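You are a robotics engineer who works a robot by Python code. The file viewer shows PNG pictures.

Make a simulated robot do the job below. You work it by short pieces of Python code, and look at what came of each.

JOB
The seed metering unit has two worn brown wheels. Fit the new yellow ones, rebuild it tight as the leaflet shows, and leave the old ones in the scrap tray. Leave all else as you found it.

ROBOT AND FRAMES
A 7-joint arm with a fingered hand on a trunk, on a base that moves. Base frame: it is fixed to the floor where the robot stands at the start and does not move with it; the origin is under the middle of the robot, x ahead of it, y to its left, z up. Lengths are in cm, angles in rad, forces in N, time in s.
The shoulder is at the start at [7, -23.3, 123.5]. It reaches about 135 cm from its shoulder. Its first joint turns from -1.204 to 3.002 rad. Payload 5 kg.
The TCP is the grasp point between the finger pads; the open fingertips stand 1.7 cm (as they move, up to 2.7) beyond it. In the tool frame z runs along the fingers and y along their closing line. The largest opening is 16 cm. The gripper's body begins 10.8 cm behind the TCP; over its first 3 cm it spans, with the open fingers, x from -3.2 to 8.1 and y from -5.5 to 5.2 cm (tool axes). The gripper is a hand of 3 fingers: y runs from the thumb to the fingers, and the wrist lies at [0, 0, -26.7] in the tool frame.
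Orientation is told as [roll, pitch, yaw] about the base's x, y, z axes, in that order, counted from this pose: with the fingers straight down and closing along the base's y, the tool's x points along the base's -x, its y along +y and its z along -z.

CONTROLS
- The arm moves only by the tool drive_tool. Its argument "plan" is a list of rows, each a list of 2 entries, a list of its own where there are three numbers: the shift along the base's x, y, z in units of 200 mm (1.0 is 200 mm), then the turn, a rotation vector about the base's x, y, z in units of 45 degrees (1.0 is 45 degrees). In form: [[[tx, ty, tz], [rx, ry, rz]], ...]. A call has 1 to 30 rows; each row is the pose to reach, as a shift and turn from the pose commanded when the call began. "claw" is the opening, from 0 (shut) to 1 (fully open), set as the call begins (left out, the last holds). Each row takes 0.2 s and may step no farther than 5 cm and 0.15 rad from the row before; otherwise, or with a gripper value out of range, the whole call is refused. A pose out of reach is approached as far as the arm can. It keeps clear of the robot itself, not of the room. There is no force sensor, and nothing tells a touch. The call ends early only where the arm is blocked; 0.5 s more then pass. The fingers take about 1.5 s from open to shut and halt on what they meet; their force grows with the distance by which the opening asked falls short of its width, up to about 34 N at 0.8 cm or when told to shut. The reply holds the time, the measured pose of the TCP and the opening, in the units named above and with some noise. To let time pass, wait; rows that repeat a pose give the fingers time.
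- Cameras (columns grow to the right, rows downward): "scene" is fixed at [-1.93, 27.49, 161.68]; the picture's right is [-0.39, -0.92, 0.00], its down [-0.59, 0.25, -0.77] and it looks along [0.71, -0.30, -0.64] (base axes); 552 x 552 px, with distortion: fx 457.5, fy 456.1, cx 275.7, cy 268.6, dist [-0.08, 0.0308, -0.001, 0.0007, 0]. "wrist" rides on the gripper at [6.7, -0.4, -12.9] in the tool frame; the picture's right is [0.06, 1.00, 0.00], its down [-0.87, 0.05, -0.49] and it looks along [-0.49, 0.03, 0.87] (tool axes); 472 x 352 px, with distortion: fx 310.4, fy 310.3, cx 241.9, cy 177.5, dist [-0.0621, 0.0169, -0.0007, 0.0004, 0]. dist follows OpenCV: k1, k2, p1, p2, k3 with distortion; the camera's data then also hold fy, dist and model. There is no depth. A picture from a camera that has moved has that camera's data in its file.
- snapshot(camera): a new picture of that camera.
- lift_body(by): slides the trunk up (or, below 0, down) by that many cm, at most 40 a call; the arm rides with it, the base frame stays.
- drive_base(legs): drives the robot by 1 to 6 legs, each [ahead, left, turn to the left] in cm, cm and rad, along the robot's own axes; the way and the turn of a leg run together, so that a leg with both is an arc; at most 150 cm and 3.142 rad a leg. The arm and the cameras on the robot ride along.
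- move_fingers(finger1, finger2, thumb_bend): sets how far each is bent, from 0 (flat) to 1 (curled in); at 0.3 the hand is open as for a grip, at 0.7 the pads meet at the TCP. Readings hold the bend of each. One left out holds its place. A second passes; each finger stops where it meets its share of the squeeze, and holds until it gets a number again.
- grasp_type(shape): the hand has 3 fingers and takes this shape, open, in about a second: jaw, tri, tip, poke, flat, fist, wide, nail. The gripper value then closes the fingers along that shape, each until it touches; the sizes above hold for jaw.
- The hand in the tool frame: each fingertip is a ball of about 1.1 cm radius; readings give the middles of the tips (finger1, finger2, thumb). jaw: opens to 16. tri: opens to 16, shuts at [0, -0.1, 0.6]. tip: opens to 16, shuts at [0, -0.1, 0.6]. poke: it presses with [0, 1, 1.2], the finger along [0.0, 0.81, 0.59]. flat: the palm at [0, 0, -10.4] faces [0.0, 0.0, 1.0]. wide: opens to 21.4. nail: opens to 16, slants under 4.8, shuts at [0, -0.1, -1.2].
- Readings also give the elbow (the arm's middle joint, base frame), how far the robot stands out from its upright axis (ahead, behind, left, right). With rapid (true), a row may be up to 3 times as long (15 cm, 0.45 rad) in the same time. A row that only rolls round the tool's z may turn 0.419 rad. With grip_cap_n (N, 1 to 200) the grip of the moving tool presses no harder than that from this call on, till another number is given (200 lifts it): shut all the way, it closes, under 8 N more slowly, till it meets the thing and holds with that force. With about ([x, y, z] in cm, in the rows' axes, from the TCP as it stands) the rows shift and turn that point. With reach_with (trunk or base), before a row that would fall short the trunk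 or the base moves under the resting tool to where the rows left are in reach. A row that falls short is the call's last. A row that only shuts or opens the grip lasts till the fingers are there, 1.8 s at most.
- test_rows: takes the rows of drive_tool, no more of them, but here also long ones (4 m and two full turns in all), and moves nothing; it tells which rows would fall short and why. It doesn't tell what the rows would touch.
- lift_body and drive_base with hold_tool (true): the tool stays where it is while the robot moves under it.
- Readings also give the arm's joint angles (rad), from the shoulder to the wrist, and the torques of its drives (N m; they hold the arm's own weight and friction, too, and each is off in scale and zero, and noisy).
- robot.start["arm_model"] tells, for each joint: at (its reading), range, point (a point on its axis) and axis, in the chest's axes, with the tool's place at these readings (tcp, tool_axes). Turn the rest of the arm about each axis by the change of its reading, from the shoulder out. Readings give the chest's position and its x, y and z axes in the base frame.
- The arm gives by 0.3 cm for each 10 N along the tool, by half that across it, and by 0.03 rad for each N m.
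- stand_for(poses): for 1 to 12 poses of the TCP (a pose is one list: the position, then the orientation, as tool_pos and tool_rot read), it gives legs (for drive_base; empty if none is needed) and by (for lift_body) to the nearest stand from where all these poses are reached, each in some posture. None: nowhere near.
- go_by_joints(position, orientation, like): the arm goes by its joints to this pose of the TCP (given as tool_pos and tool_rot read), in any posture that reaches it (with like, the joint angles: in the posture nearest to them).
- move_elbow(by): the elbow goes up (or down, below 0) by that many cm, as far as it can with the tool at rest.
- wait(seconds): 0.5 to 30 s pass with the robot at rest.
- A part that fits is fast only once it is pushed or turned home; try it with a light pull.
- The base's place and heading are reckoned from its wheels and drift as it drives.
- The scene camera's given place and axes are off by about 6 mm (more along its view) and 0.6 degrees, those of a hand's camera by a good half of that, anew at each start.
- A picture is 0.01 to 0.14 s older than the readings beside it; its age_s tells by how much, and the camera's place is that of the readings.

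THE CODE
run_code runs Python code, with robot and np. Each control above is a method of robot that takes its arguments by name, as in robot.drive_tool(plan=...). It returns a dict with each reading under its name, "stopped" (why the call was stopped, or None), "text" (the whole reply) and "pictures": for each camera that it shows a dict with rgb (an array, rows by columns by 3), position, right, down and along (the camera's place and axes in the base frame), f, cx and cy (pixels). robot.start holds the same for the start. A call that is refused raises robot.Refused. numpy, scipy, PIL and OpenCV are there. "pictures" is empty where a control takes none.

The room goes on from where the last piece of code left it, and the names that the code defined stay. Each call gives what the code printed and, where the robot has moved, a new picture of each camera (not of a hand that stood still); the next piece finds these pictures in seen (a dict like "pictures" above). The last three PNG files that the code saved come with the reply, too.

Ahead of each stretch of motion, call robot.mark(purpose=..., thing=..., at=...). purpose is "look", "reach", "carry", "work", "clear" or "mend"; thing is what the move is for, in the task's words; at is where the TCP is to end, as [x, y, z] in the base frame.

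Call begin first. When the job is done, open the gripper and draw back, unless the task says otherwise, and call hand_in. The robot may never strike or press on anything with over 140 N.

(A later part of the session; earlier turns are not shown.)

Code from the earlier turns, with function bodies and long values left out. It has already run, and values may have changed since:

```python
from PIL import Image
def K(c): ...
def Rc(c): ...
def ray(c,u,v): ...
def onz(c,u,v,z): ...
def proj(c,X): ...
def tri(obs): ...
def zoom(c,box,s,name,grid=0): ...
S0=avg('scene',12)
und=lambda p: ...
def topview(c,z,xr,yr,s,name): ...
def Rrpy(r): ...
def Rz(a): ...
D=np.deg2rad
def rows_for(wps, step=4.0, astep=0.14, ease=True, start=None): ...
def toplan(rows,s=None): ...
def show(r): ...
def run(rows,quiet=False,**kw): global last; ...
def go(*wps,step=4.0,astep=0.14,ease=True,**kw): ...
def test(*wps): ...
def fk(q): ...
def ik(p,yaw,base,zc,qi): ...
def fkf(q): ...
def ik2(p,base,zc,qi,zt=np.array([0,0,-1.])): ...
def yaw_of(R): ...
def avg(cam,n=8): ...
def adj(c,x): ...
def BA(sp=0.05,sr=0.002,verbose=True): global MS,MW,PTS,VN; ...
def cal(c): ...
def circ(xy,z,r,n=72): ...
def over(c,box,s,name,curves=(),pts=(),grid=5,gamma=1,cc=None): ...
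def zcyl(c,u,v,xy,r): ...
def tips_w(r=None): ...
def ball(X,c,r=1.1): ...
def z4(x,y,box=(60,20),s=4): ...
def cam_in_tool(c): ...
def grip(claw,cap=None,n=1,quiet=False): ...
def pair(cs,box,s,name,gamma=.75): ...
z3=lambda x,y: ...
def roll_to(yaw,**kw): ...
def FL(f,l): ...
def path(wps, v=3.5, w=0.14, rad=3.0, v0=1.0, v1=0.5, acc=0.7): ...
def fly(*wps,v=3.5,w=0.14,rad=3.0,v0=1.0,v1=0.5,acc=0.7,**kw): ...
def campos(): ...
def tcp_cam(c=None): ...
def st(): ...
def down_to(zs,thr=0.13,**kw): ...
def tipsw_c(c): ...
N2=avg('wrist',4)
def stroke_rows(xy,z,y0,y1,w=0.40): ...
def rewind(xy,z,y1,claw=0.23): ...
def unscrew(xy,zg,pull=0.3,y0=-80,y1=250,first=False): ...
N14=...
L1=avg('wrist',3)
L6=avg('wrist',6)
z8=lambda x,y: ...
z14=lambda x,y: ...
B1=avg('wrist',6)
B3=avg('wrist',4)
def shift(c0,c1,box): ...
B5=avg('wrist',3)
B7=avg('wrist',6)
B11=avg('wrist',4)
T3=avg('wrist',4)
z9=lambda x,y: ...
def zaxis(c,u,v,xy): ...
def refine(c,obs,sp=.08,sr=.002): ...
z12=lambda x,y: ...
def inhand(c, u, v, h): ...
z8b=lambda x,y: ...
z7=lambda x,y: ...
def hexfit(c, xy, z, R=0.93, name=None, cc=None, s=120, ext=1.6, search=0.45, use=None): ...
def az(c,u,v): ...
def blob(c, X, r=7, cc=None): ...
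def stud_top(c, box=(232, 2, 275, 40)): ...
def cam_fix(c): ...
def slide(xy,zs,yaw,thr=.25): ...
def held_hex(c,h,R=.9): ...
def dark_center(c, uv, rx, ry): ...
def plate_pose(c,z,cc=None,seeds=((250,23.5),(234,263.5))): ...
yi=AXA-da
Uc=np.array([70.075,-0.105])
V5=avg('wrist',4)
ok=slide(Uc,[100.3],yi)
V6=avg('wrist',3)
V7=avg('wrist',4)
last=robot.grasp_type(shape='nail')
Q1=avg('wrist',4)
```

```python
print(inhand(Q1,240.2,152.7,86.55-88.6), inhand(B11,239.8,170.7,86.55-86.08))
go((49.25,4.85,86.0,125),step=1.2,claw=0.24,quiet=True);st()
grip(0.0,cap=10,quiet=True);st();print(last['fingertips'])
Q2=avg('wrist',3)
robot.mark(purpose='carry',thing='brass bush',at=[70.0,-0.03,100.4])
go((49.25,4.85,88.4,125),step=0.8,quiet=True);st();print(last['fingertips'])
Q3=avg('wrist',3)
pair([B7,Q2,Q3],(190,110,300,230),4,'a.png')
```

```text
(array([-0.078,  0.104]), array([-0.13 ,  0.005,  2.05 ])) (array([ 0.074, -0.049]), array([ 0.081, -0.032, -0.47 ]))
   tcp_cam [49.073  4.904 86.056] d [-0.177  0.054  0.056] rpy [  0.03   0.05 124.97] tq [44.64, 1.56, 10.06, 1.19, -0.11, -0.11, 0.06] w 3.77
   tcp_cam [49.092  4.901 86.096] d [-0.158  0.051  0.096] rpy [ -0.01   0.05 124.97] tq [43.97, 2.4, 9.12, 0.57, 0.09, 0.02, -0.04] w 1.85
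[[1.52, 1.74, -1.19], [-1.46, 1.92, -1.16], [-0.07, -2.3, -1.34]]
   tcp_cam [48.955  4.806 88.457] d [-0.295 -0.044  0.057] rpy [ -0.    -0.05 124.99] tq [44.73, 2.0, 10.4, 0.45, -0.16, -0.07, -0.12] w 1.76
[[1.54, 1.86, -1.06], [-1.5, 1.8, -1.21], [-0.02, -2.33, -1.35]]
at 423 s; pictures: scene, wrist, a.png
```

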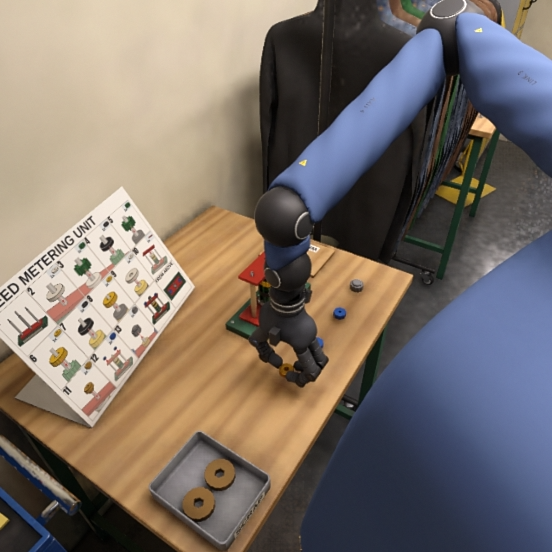

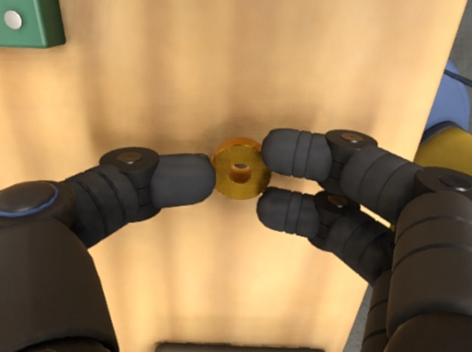

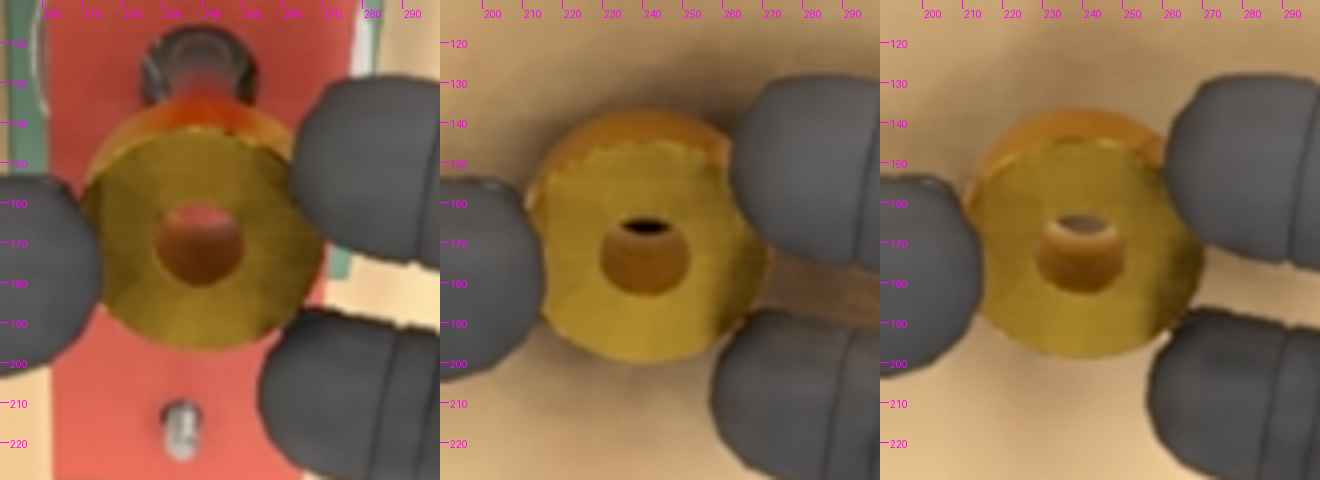

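```python
Ub=np.array([70.03,-0.09])
fly((49.25,4.85,100,125),(58,2.7,106.5,125),(*Ub,106.5,125),(*Ub,104.3,125),v=3.8,v1=0.5,quiet=True);st();print(last['fingertips'])
Q4=avg('wrist',5)
for n,c,uv in [('B3',B3,None),('B5',B5,None),('B7',B7,(239.2,170.5)),('Q4',Q4,(239.5,172.8))]:
    cc=cam_fix(c);p,R=tcp_cam(c);print(n,stud_top(c),'tcp',p+cc['position']-cal(c)['position'])
    if uv: print('  bush',onz(cc,*uv,c['cmd'][2]+0.5))
print('shaft tip B3',onz(cam_fix(B3),242,189,102.64))
pair([B7,Q4],(190,0,300,240),4,'a.png')
```

```text
tcp_cam [ 69.854   0.088 104.247] d [-0.176  0.178 -0.053] rpy [  0.02   0.04 124.98] tq [49.05, 2.04, 11.26, -4.76, -0.08, -0.29, 0.01] w 1.75
[[1.54, 1.86, -1.06], [-1.5, 1.8, -1.21], [-0.02, -2.33, -1.35]]
B3 [251.706  21.5     6.211] tcp [ 69.973   0.187 100.404]
B5 [249.648  20.902   6.008] tcp [ 69.906   0.16  100.381]
B7 [245.975  16.766   5.021] tcp [ 69.878   0.152 105.162]
  bush [ 70.003   0.084 105.7  ]
Q4 [247.878  20.116   4.797] tcp [ 69.983   0.084 104.247]
  bush [ 70.023   0.099 104.8  ]
shaft tip B3 [ 70.009   0.039 102.64 ]
at 427 s; pictures: scene, wrist, a.png
```

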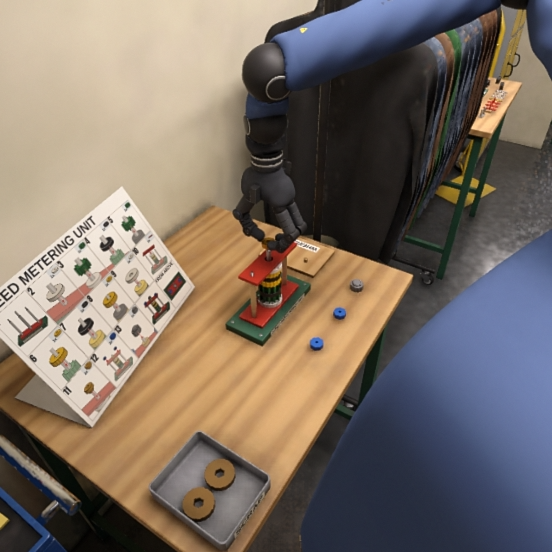

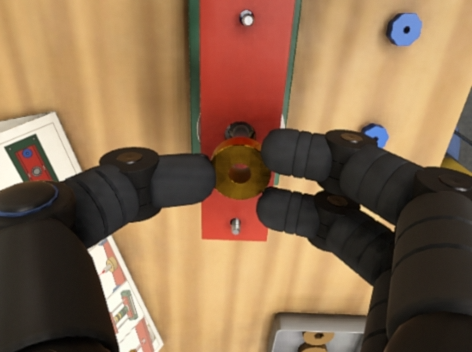

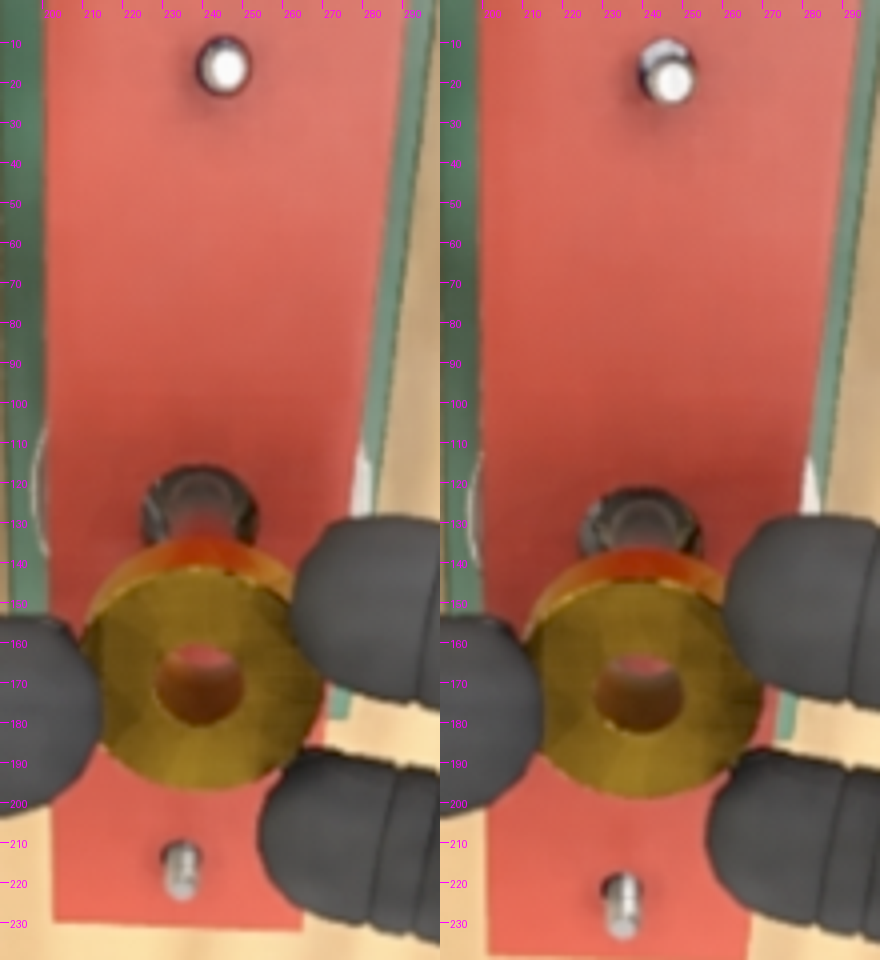

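```python
Ub=np.array([70.02,-0.13])
ok=slide(Ub,[103.6,103.0,102.4],125);print(ok,last['fingertips'])
Q5=avg('wrist',3)
if ok and last['width']<2.0:
    ok=slide(Ub,[101.4],125);print(ok,last['fingertips'])
Q6=avg('wrist',3)
pair([Q5,Q6],(190,0,300,240),4,'a.png')
```

```text
103.6   tcp_cam [ 69.9     0.051 103.645] d [-0.12   0.181  0.045] rpy [  0.03   0.06 125.03] tq [48.84, 1.01, 12.14, -3.9, 0.07, -0.03, -0.14] w 1.75
103.0   tcp_cam [ 69.931   0.096 103.126] d [-0.089  0.226  0.126] rpy [ -0.03  -0.04 124.89] tq [49.03, 2.11, 10.57, -4.77, -0.84, -0.39, -0.05] w 1.75
102.4   tcp_cam [ 69.852  -0.109 102.373] d [-0.168  0.021 -0.027] rpy [  0.03  -0.01 124.91] tq [49.52, 1.98, 10.28, -3.57, -0.58, -0.73, -0.14] w 1.75
True [[1.54, 1.86, -1.06], [-1.5, 1.8, -1.21], [-0.02, -2.33, -1.35]]
101.4   tcp_cam [ 69.763  -0.046 101.437] d [-0.257  0.084  0.037] rpy [ -0.05   0.04 125.01] tq [49.38, 2.75, 9.72, -3.46, -0.91, -0.74, -0.13] w 1.75
True [[1.54, 1.86, -1.06], [-1.5, 1.8, -1.21], [-0.02, -2.33, -1.35]]
at 431 s; pictures: scene, wrist, a.png
```

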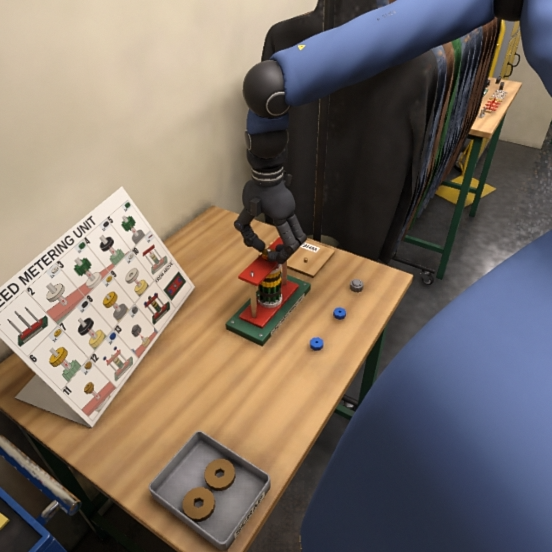

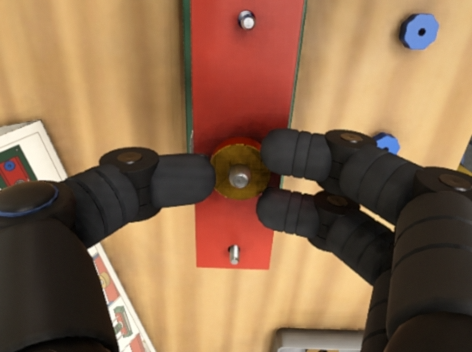

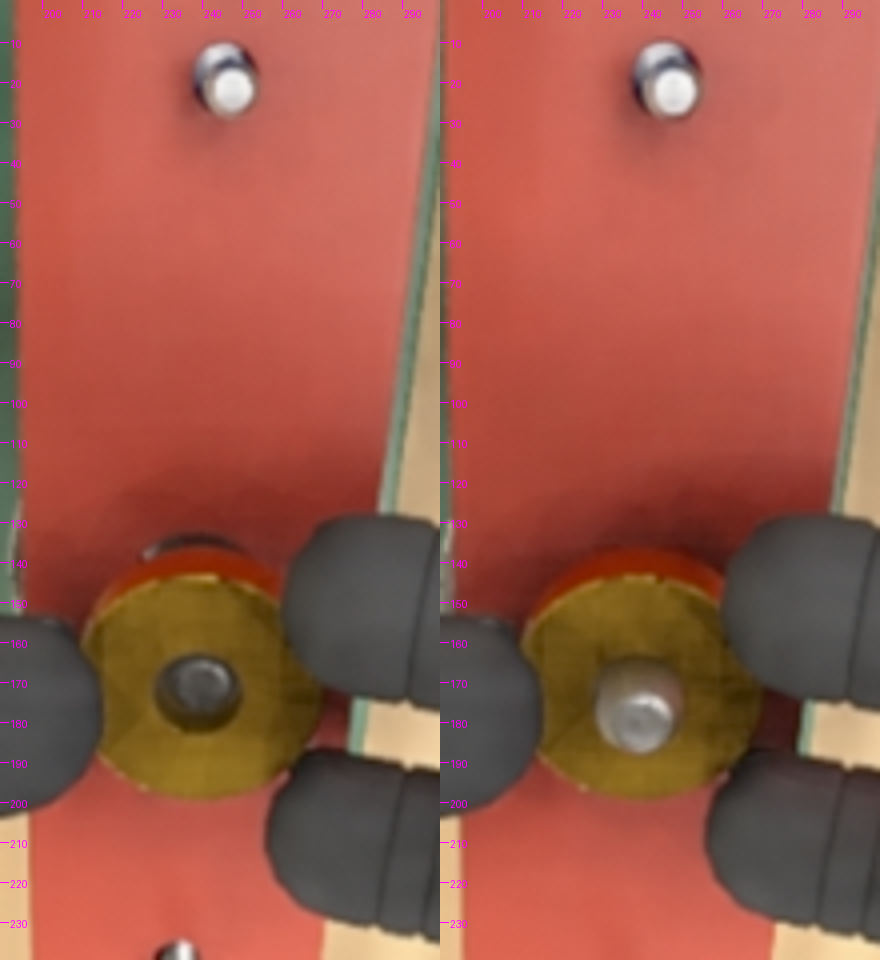

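```python
Ub=np.array([69.95,-0.13])
ok=slide(Ub,[101.1,100.8,100.5],125,thr=0.22);print(ok,last['fingertips'])
Q7=avg('wrist',3)
pair([B5,Q7],(190,0,300,290),4,'a.png')
```

```text
101.1   tcp_cam [ 69.904   0.115 101.316] d [-0.046  0.245  0.216] rpy [ -0.1   -0.04 124.88] tq [46.81, 1.9, 8.58, -4.74, -0.99, -0.44, -0.1] w 1.78
100.8   tcp_cam [ 69.84   -0.078 101.223] d [-0.11   0.052  0.423] rpy [ -0.23   0.06 124.91] tq [42.08, -0.3, 7.07, -2.39, -0.29, 0.17, -0.1] w 1.84
False [[1.55, 1.71, -1.23], [-1.5, 1.8, -1.21], [0.03, -2.37, -1.33]]
at 432 s; pictures: scene, wrist, a.png
```

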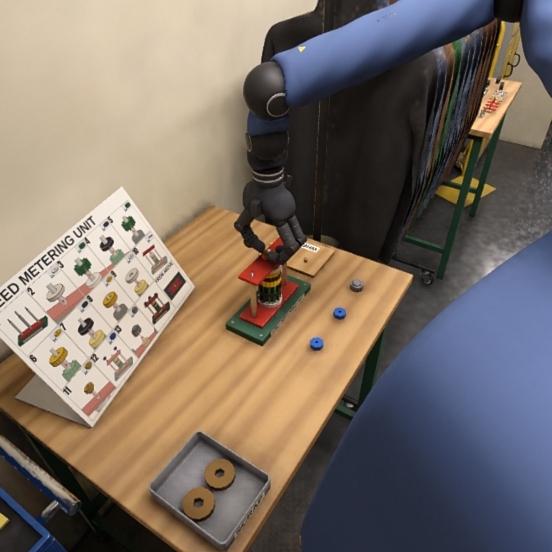

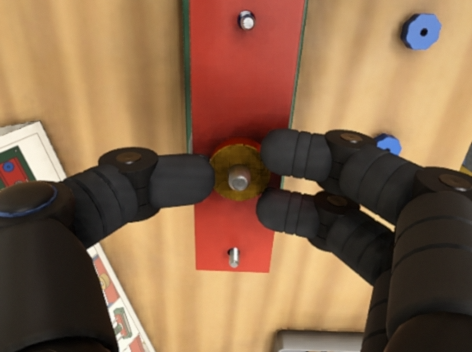

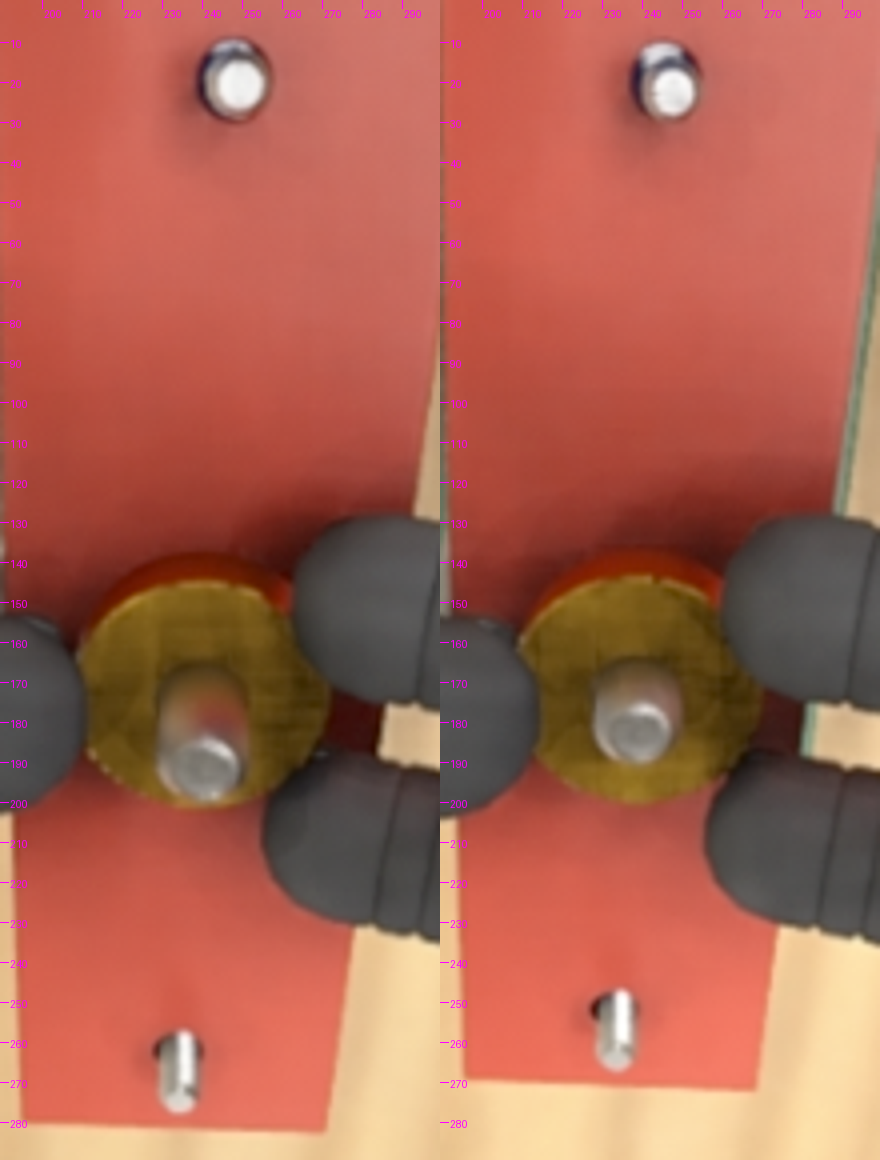

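```python
print(PTS)
pair([B3,B7,V6,Q4,Q7],(232,2,264,36),8,'a.png')
pair([B3,V6],(218,250,250,285),10,'b.png')
pair([V5,V6,T3],(212,140,268,210),7,'c.png')
```

```text
{'bBL': array([89.648, -4.413, 85.887]), 'bFL': array([ 75.753, -14.16 ,  85.889]), 'bFR': array([ 83.052, -24.315,  85.895]), 'bush': array([ 69.94 ,   0.123, 101.008]), 'cap': array([ 69.909,   0.113, 103.082]), 'capT': array([ 68.104, -22.543,  86.698]), 'leaf': array([83.98 , 14.744, 85.592]), 'nutL': array([ 66.191,   5.418, 101.754]), 'nutR': array([ 73.709,  -5.222, 101.765]), 'pBL': array([ 67.119,   8.143, 100.156]), 'pBR': array([ 76.626,  -5.208, 100.155]), 'pFL': array([ 63.298,   5.416, 100.147]), 'pFR': array([ 72.731,  -7.938, 100.146]), 'sBL': array([67.379, 10.295, 87.115]), 'sBR': array([78.705, -5.727, 87.116]), 'sFL': array([61.183,  5.903, 87.114]), 'sFR': array([ 72.516, -10.148,  87.117]), 'shaft': array([ 69.949,   0.073, 102.639]), 'studR': array([ 73.664,  -5.16 , 101.228]), 'tfar': array([120.455,  -0.664,  84.912]), 'tnear': array([ 66.916, -38.711,  84.913]), 'y1': array([ 81.736, -14.88 ,  87.334]), 'y2': array([ 88.299, -10.228,  87.333])}
at 432 s; pictures: a.png, b.png, c.png
```

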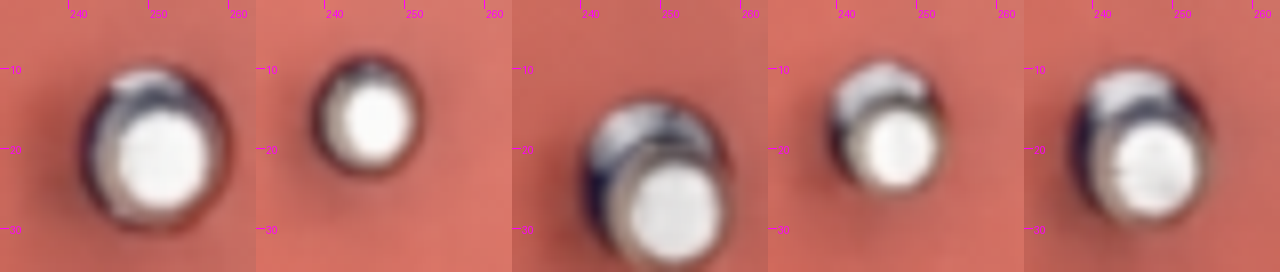

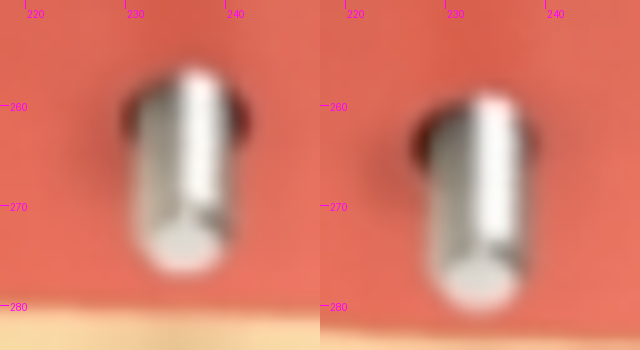

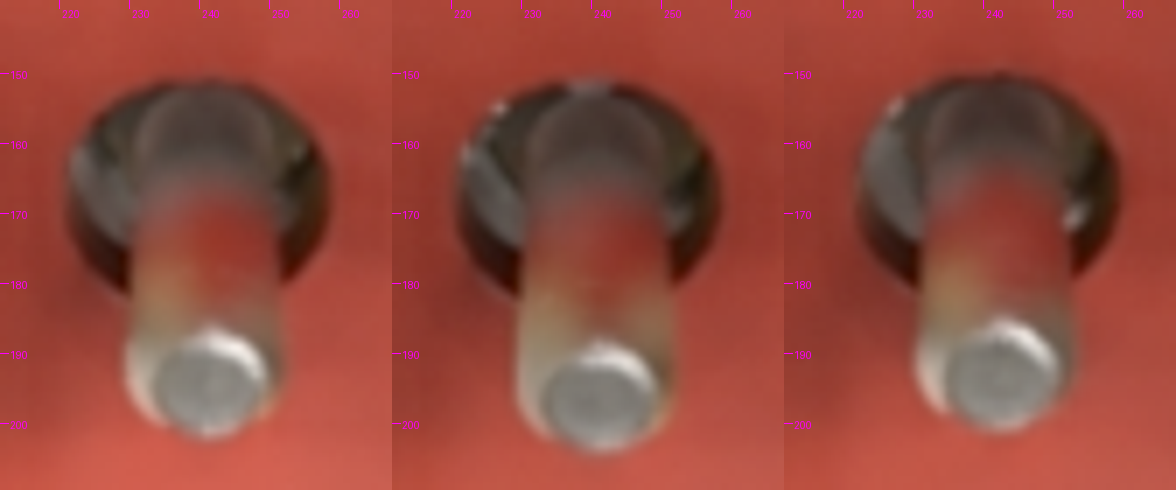

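```python
robot.mark(purpose='work',thing='brass bush',at=[70.0,-0.12,100.4])
y=D(125)
run([np.r_[69.97,-0.14,101.05,y],np.r_[70.07,-0.18,101.05,y],np.r_[70.17,-0.23,101.0,y],np.r_[70.17,-0.23,100.9,y],np.r_[70.17,-0.23,100.9,y]],quiet=True);st()
Q8=avg('wrist',3)
pair([Q7,Q8],(190,0,300,290),4,'a.png')
```

```text
tcp_cam [ 69.928   0.001 101.193] d [-0.242  0.231  0.293] rpy [ -0.08  -0.01 124.97] tq [47.47, 3.14, 7.01, -5.47, -1.32, -2.39, -0.2] w 1.87
at 433 s; pictures: scene, wrist, a.png
```

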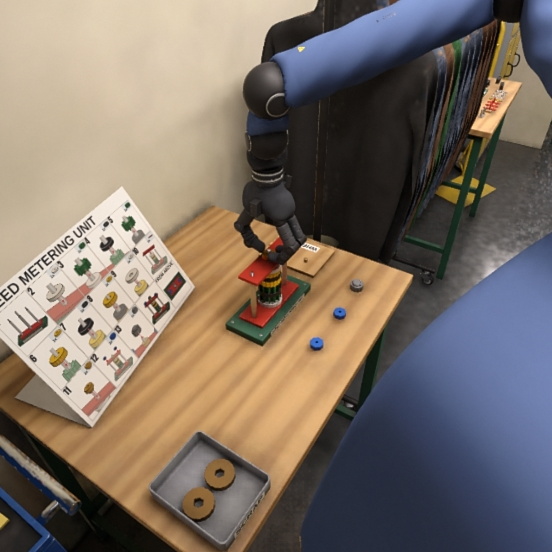

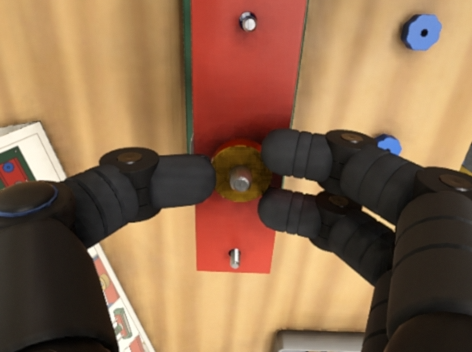

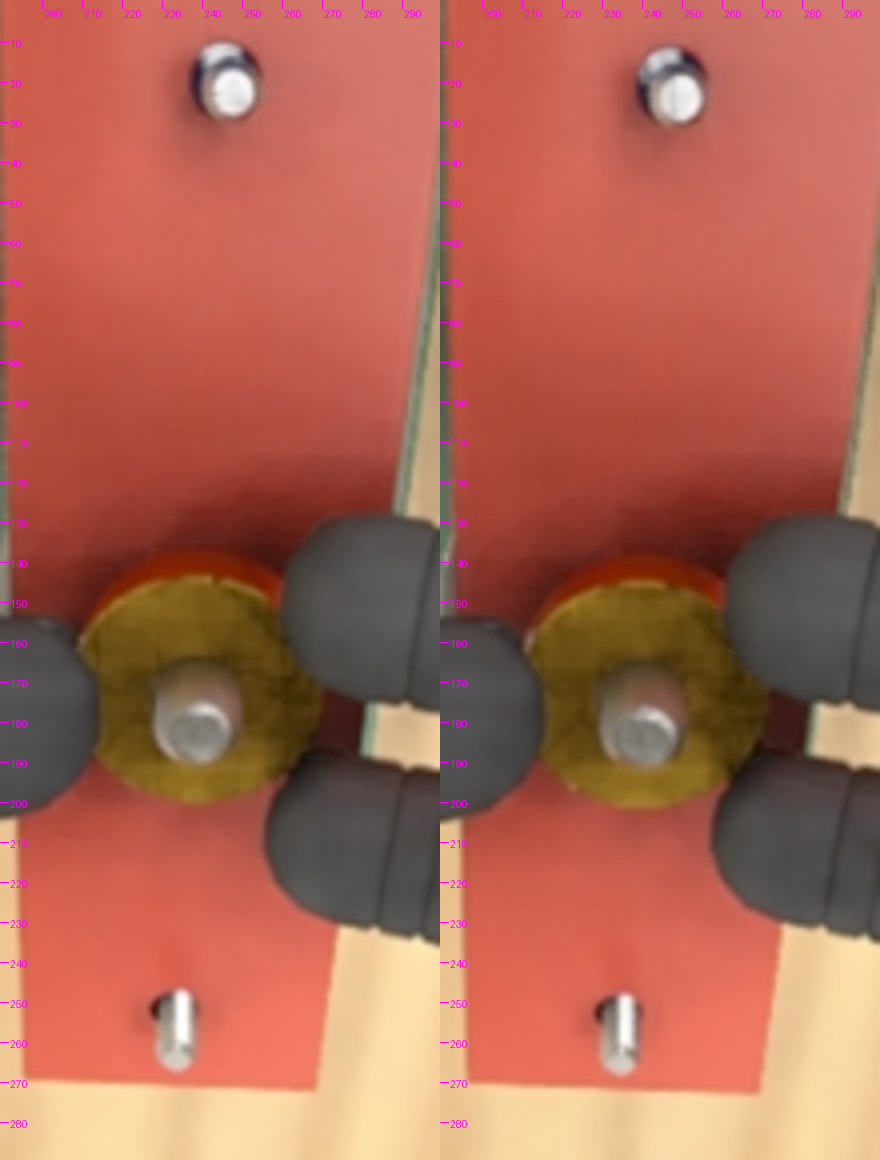

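```python
Q8=avg('wrist',8)
pair([B3,Q5,Q7,Q8],(205,132,275,207),5,'a.png',gamma=.6)
S1=avg('scene',6)
pair([S0,S1],(235,225,305,305),8,'b.png')
```

```text
at 433 s; pictures: a.png, b.png
```

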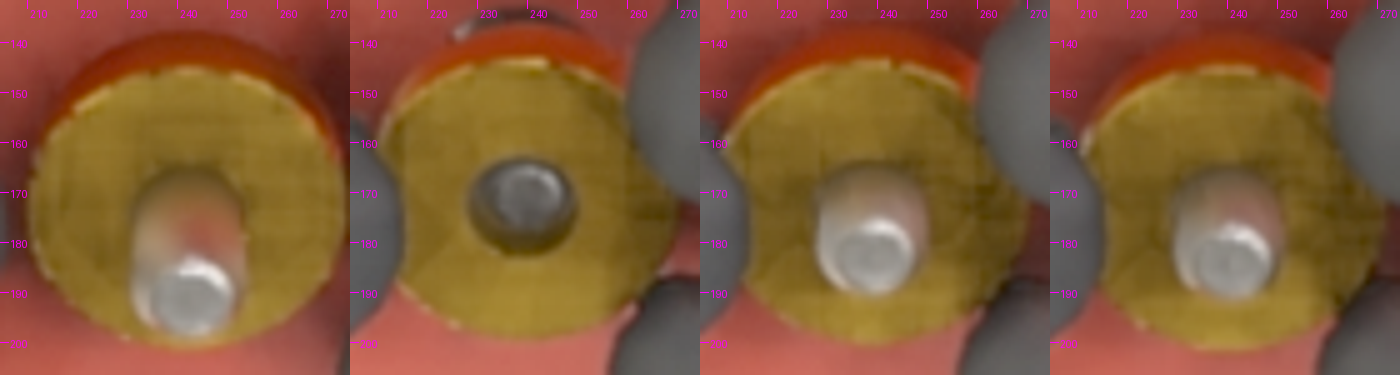

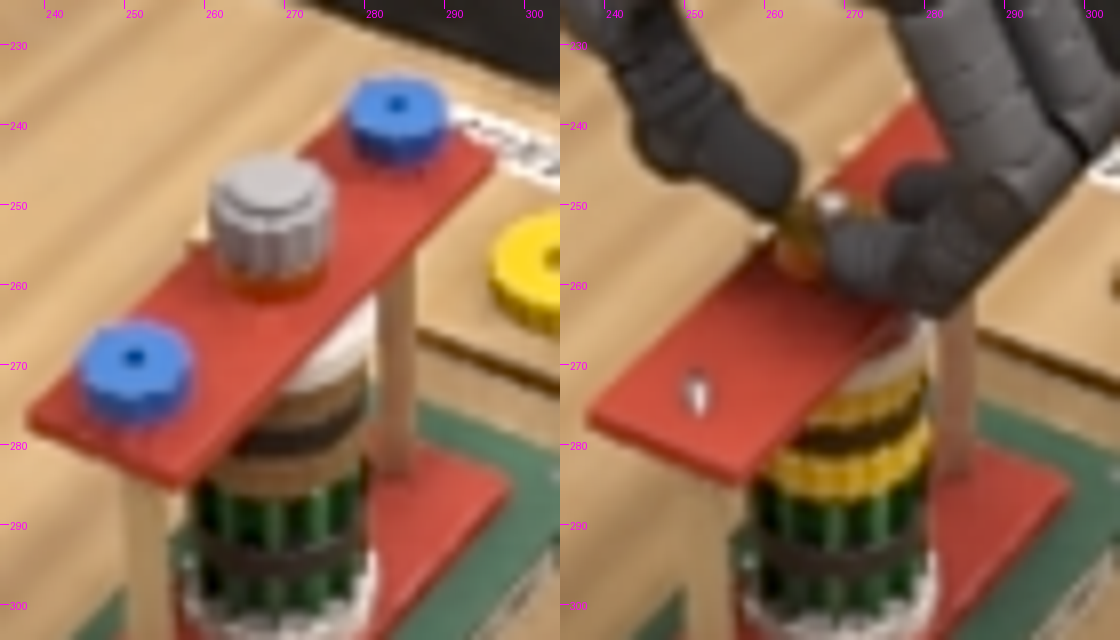

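```python
C0=np.array([70.0,-0.12])
rows=[]
a0=np.arctan2(-0.11,0.17)
for k in range(1,13):
    a=a0+2*np.pi*k/12;r=0.2*(1-0.5*k/12)
    rows.append(np.r_[C0+r*np.array([np.cos(a),np.sin(a)]),100.9,D(125+22*np.sin(2*np.pi*k/12))])
rows.append(np.r_[C0,100.85,D(125)])
run(rows,quiet=True);st()
Q9=avg('wrist',4)
pair([Q8,Q9],(190,0,300,290),4,'a.png')
```

```text
tcp_cam [ 69.933   0.004 101.167] d [-0.067  0.124  0.317] rpy [ -0.04   0.04 124.99] tq [43.9, 0.51, 9.92, -2.25, 0.41, 0.0, -0.22] w 1.84
at 436 s; pictures: scene, wrist, a.png
```

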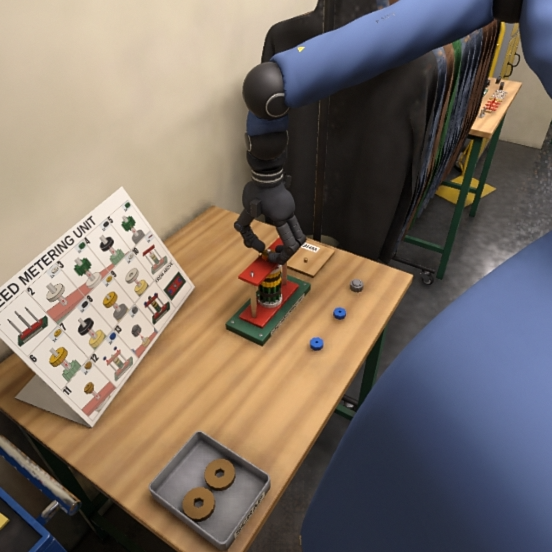

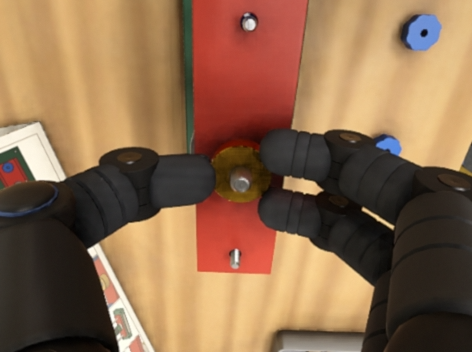

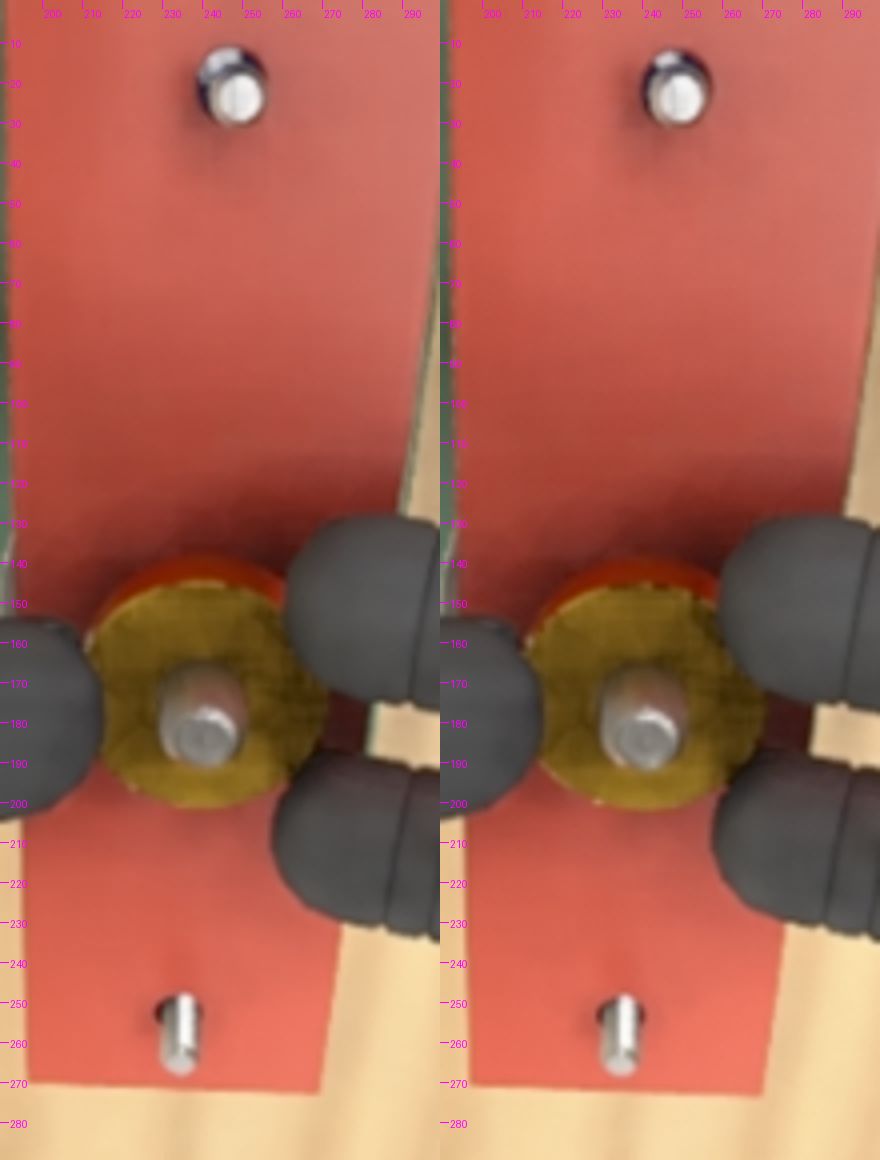

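```python
rows=[]
for k in range(1,13):
    rows.append(np.r_[C0+np.array([-0.577,0.817])*0.06*np.sin(2*np.pi*k/12*2)*-1,100.8-0.1*k/12,D(125+22*np.sin(2*np.pi*k/12))])
run(rows,quiet=True);st();print(last['fingertips'])
Q10=avg('wrist',4)
pair([B3,Q8,Q9,Q10],(232,2,264,36),8,'b.png')
pair([Q9,Q10],(190,0,300,290),4,'a.png')
```

```text
tcp_cam [ 70.001  -0.028 100.788] d [0.001 0.092 0.088] rpy [ -0.19  -0.16 125.26] tq [49.99, 1.98, 10.64, -3.88, -0.24, -0.35, -0.1] w 1.67
[[1.5, 1.7, -1.13], [-1.54, 1.91, -1.22], [0.05, -2.3, -1.24]]
at 438 s; pictures: scene, wrist, b.png, a.png
```

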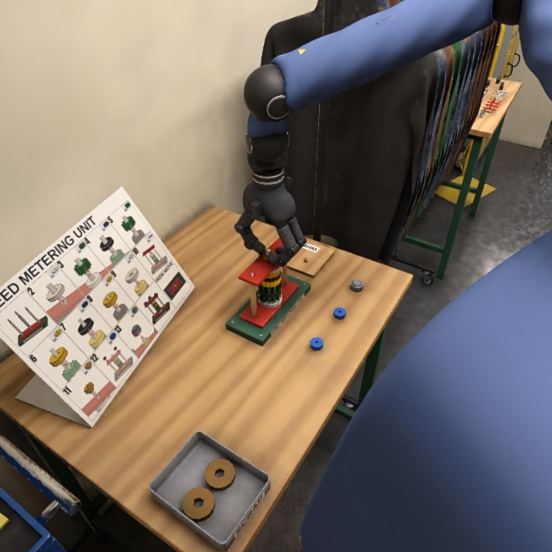

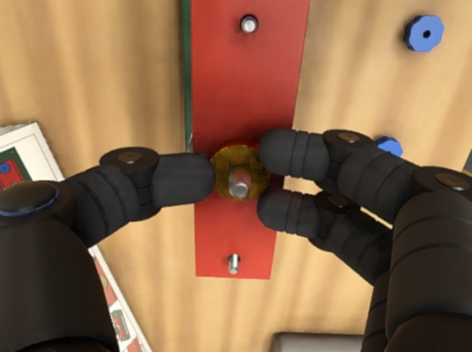

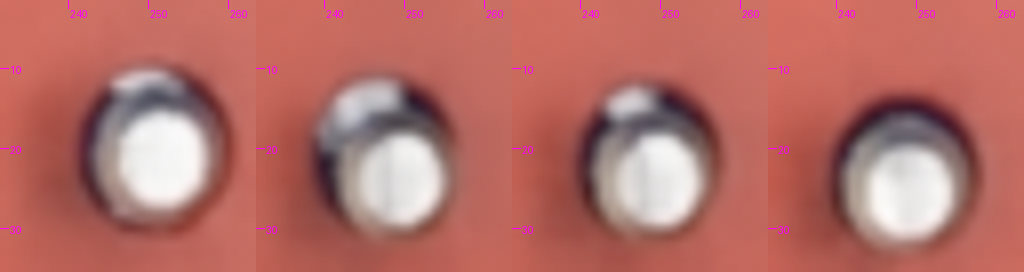

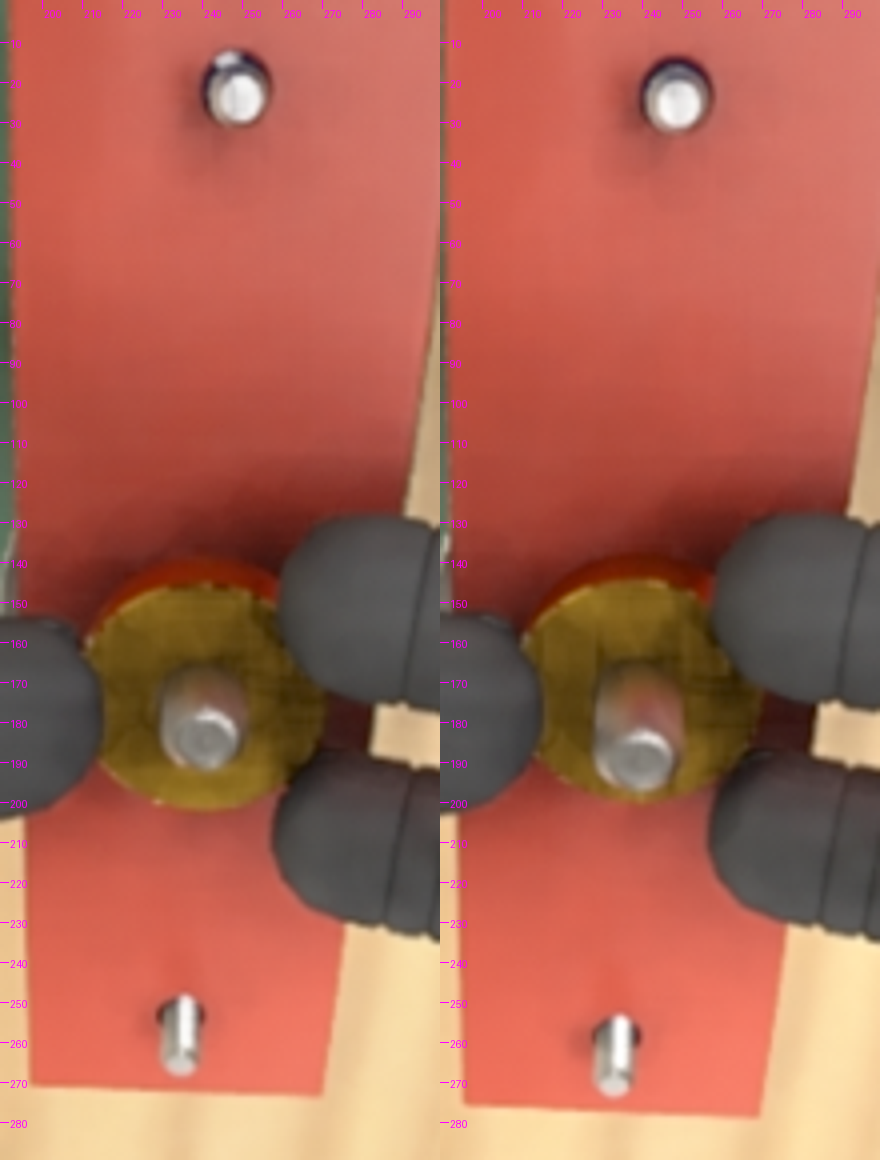

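```python
slide(C0,[100.5,100.25],125,thr=1);print(last['fingertips'])
Q11=avg('wrist',3)
robot.mark(purpose='clear',thing='brass bush',at=[70.0,-0.12,106.5])
run([np.r_[C0,100.45,D(125)]]*3,claw=0.26,quiet=True);st()
Q12=avg('wrist',4)
pair([B3,Q11,Q12],(190,0,300,290),4,'a.png')
go((*C0,105.5,125),step=2.0,quiet=True);st()
Q13=avg('wrist',4)
pair([B1,Q13],(190,0,300,240),4,'b.png')
```

```text
100.5   tcp_cam [ 69.91   -0.008 100.654] d [-0.09   0.112  0.154] rpy [ -0.18  -0.04 125.19] tq [46.69, 0.16, 9.22, -2.51, 0.42, 0.05, -0.02] w 1.64
100.25   tcp_cam [ 69.913  -0.043 100.628] d [-0.087  0.077  0.378] rpy [ -0.26  -0.07 125.08] tq [42.19, 0.66, 8.29, -2.72, 0.03, -0.25, -0.06] w 1.74
[[1.5, 1.7, -1.13], [-1.54, 1.91, -1.22], [-0.03, -2.45, -1.35]]
   tcp_cam [ 69.852  -0.167 100.445] d [-0.148 -0.047 -0.005] rpy [ -0.06  -0.12 125.16] tq [49.41, 2.1, 10.85, -4.19, -0.06, 0.08, -0.05] w 4.53
   tcp_cam [ 69.822   0.106 105.538] d [-0.178  0.226  0.038] rpy [ -0.08  -0.14 125.08] tq [49.81, 0.89, 10.7, -3.81, -0.11, -0.17, 0.0] w 3.9
at 442 s; pictures: scene, wrist, a.png, b.png
```

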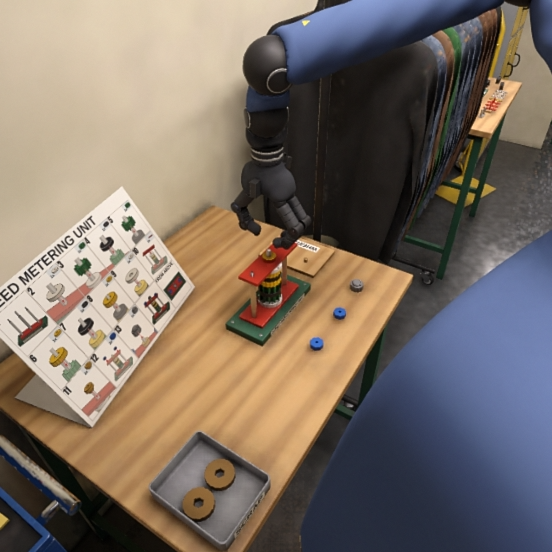

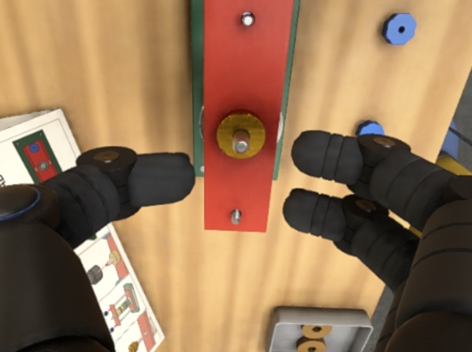

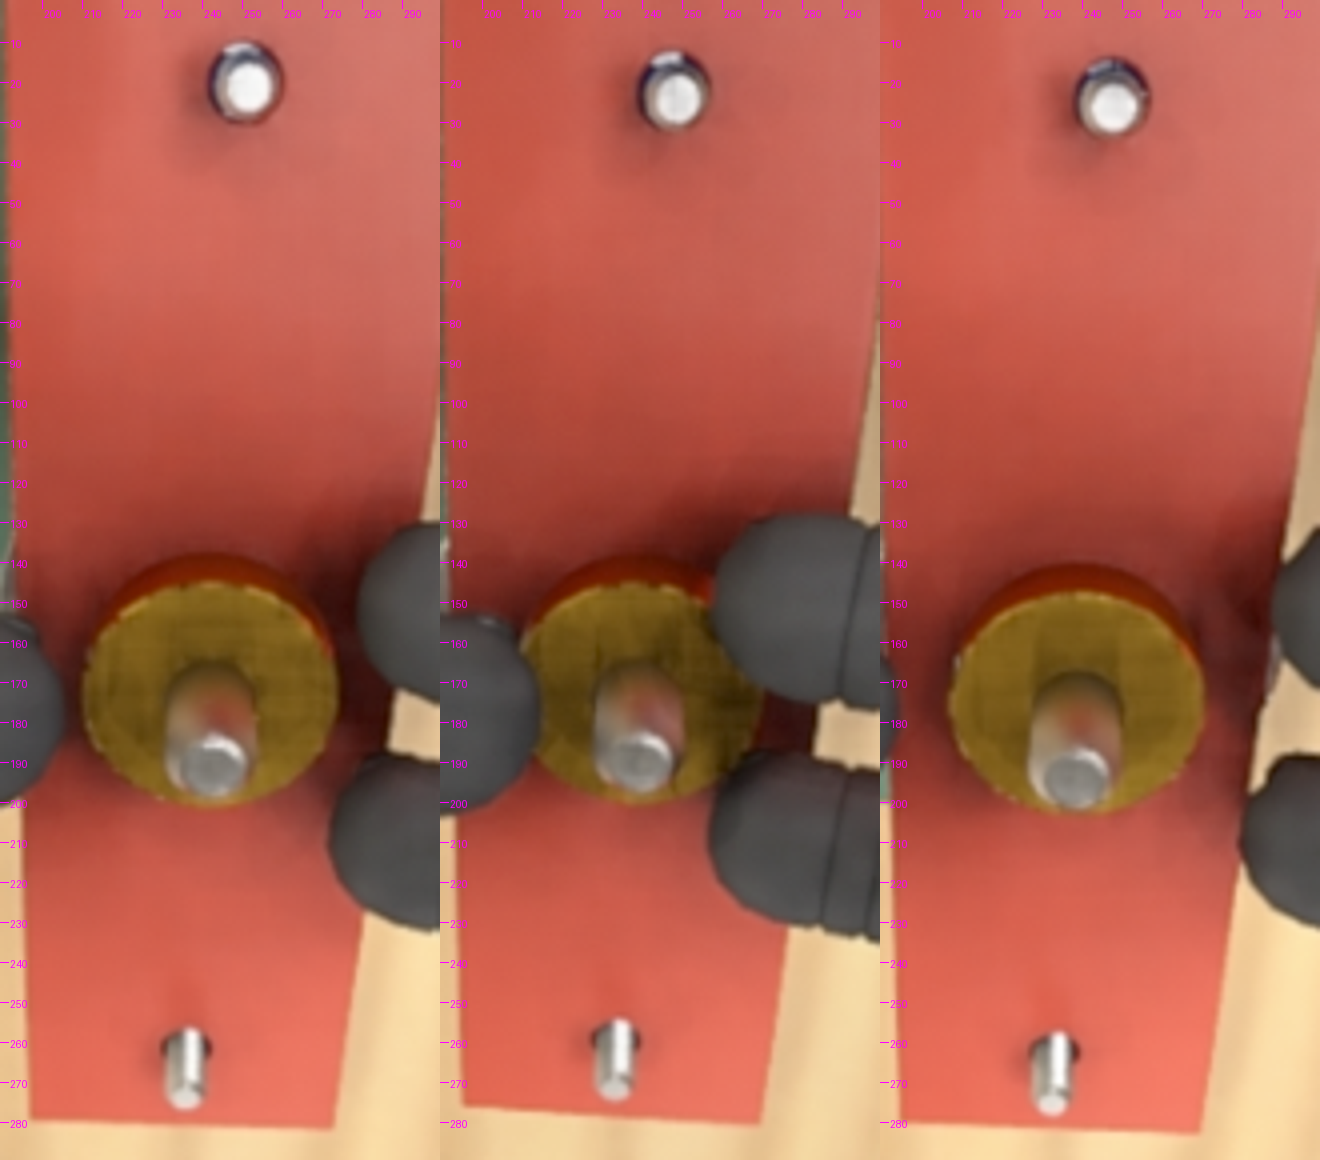

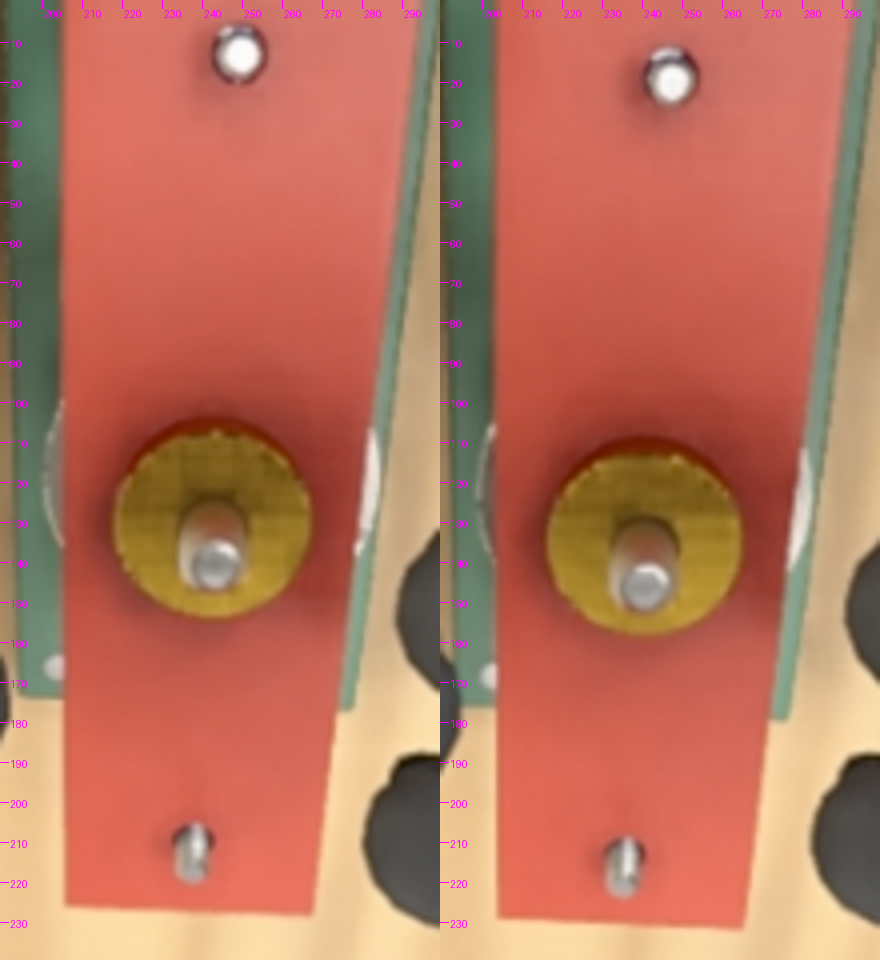

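```python
names=[k for k,v in globals().items() if isinstance(v,dict) and 'rgb' in v and 'cmd' in v and k[0] in 'NLPGH']
for n in names:
    c=globals()[n];print(n,np.r_[c['cmd'][:3],np.rad2deg(c['cmd'][3])].round(2),c['last']['width'],c['last']['time'])
Image.fromarray(np.vstack([np.hstack([N2['rgb'],N14['rgb']]),np.hstack([L1['rgb'],L6['rgb']])])).save('a.png')
cc=cam_fix(Q13)
pair([Q13],(350,0,430,150),6,'b.png')
```

```text
G1 [ 69.97   0.05 102.15 -70.  ] 2.45 25.3
G2 [ 69.97   0.05 102.2   20.  ] 2.39 28.5
G3 [ 69.97   0.05 102.3  245.  ] 2.37 34.5
G4 [ 69.97   0.05 102.7  245.  ] 2.37 34.8
G5 [ 69.97   0.05 102.35 -70.  ] 2.52 41.5
G6 [ 69.97   0.05 102.75 245.  ] 2.46 50.6
G7 [ 69.97   0.05 106.5  245.  ] 2.46 53.0
H1 [ 68.61 -22.49  87.2  125.  ] 2.44 58.0
H2 [ 68.61 -22.49  86.4  125.  ] 2.5 59.4
H3 [ 68.61 -22.49  86.75 125.  ] 3.51 61.1
N1 [ 73.67  -5.18 104.   -80.  ] 4.22 67.6
N2 [ 73.68  -5.22 102.25 -80.  ] 1.93 73.1
N3 [ 73.68  -5.22 102.3   10.  ] 1.89 76.1
N4 [ 73.68  -5.22 102.35 255.  ] 1.9 82.9
N5 [ 73.68  -5.22 102.28 -80.  ] 2.09 90.3
N6 [ 73.68  -5.22 102.45 250.  ] 1.96 99.2
N7 [ 73.68  -5.22 102.85 250.  ] 1.95 99.7
N8 [ 73.68  -5.22 102.45 -80.  ] 2.15 106.1
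N9 [ 73.68  -5.22 102.85 250.  ] 1.96 115.6
N10 [ 73.68  -5.22 103.1  250.  ] 1.95 116.0
N11 [ 73.68  -5.22 102.55 -80.  ] 2.29 122.6
N12 [ 73.68  -5.22 103.   250.  ] 1.95 131.9
N13 [ 73.68  -5.22 102.85 250.  ] 2.11 141.8
N14 [ 73.68  -5.22 105.5  250.  ] 2.07 144.1
P1 [ 61.44 -14.09  87.1  125.  ] 2.03 148.8
P2 [ 61.44 -14.09  86.65 125.  ] 1.98 150.2
P3 [ 61.44 -14.09  86.85 125.  ] 3.67 151.6
L0 [ 66.14   5.44 103.6  -70.  ] 3.78 158.1
L1 [ 66.14   5.44 102.25 -70.  ] 2.03 160.8
L2 [ 66.14   5.44 102.3  260.  ] 1.89 165.0
L5 [ 66.13   5.49 102.85 260.  ] 1.96 206.1
L6 [ 66.13   5.49 105.8  260.  ] 1.96 208.4
P4 [ 55.08  -5.11  86.8  125.  ] 1.96 213.9
P5 [ 55.08  -5.11  86.85 125.  ] 3.96 215.7
at 442 s; pictures: a.png, b.png
```

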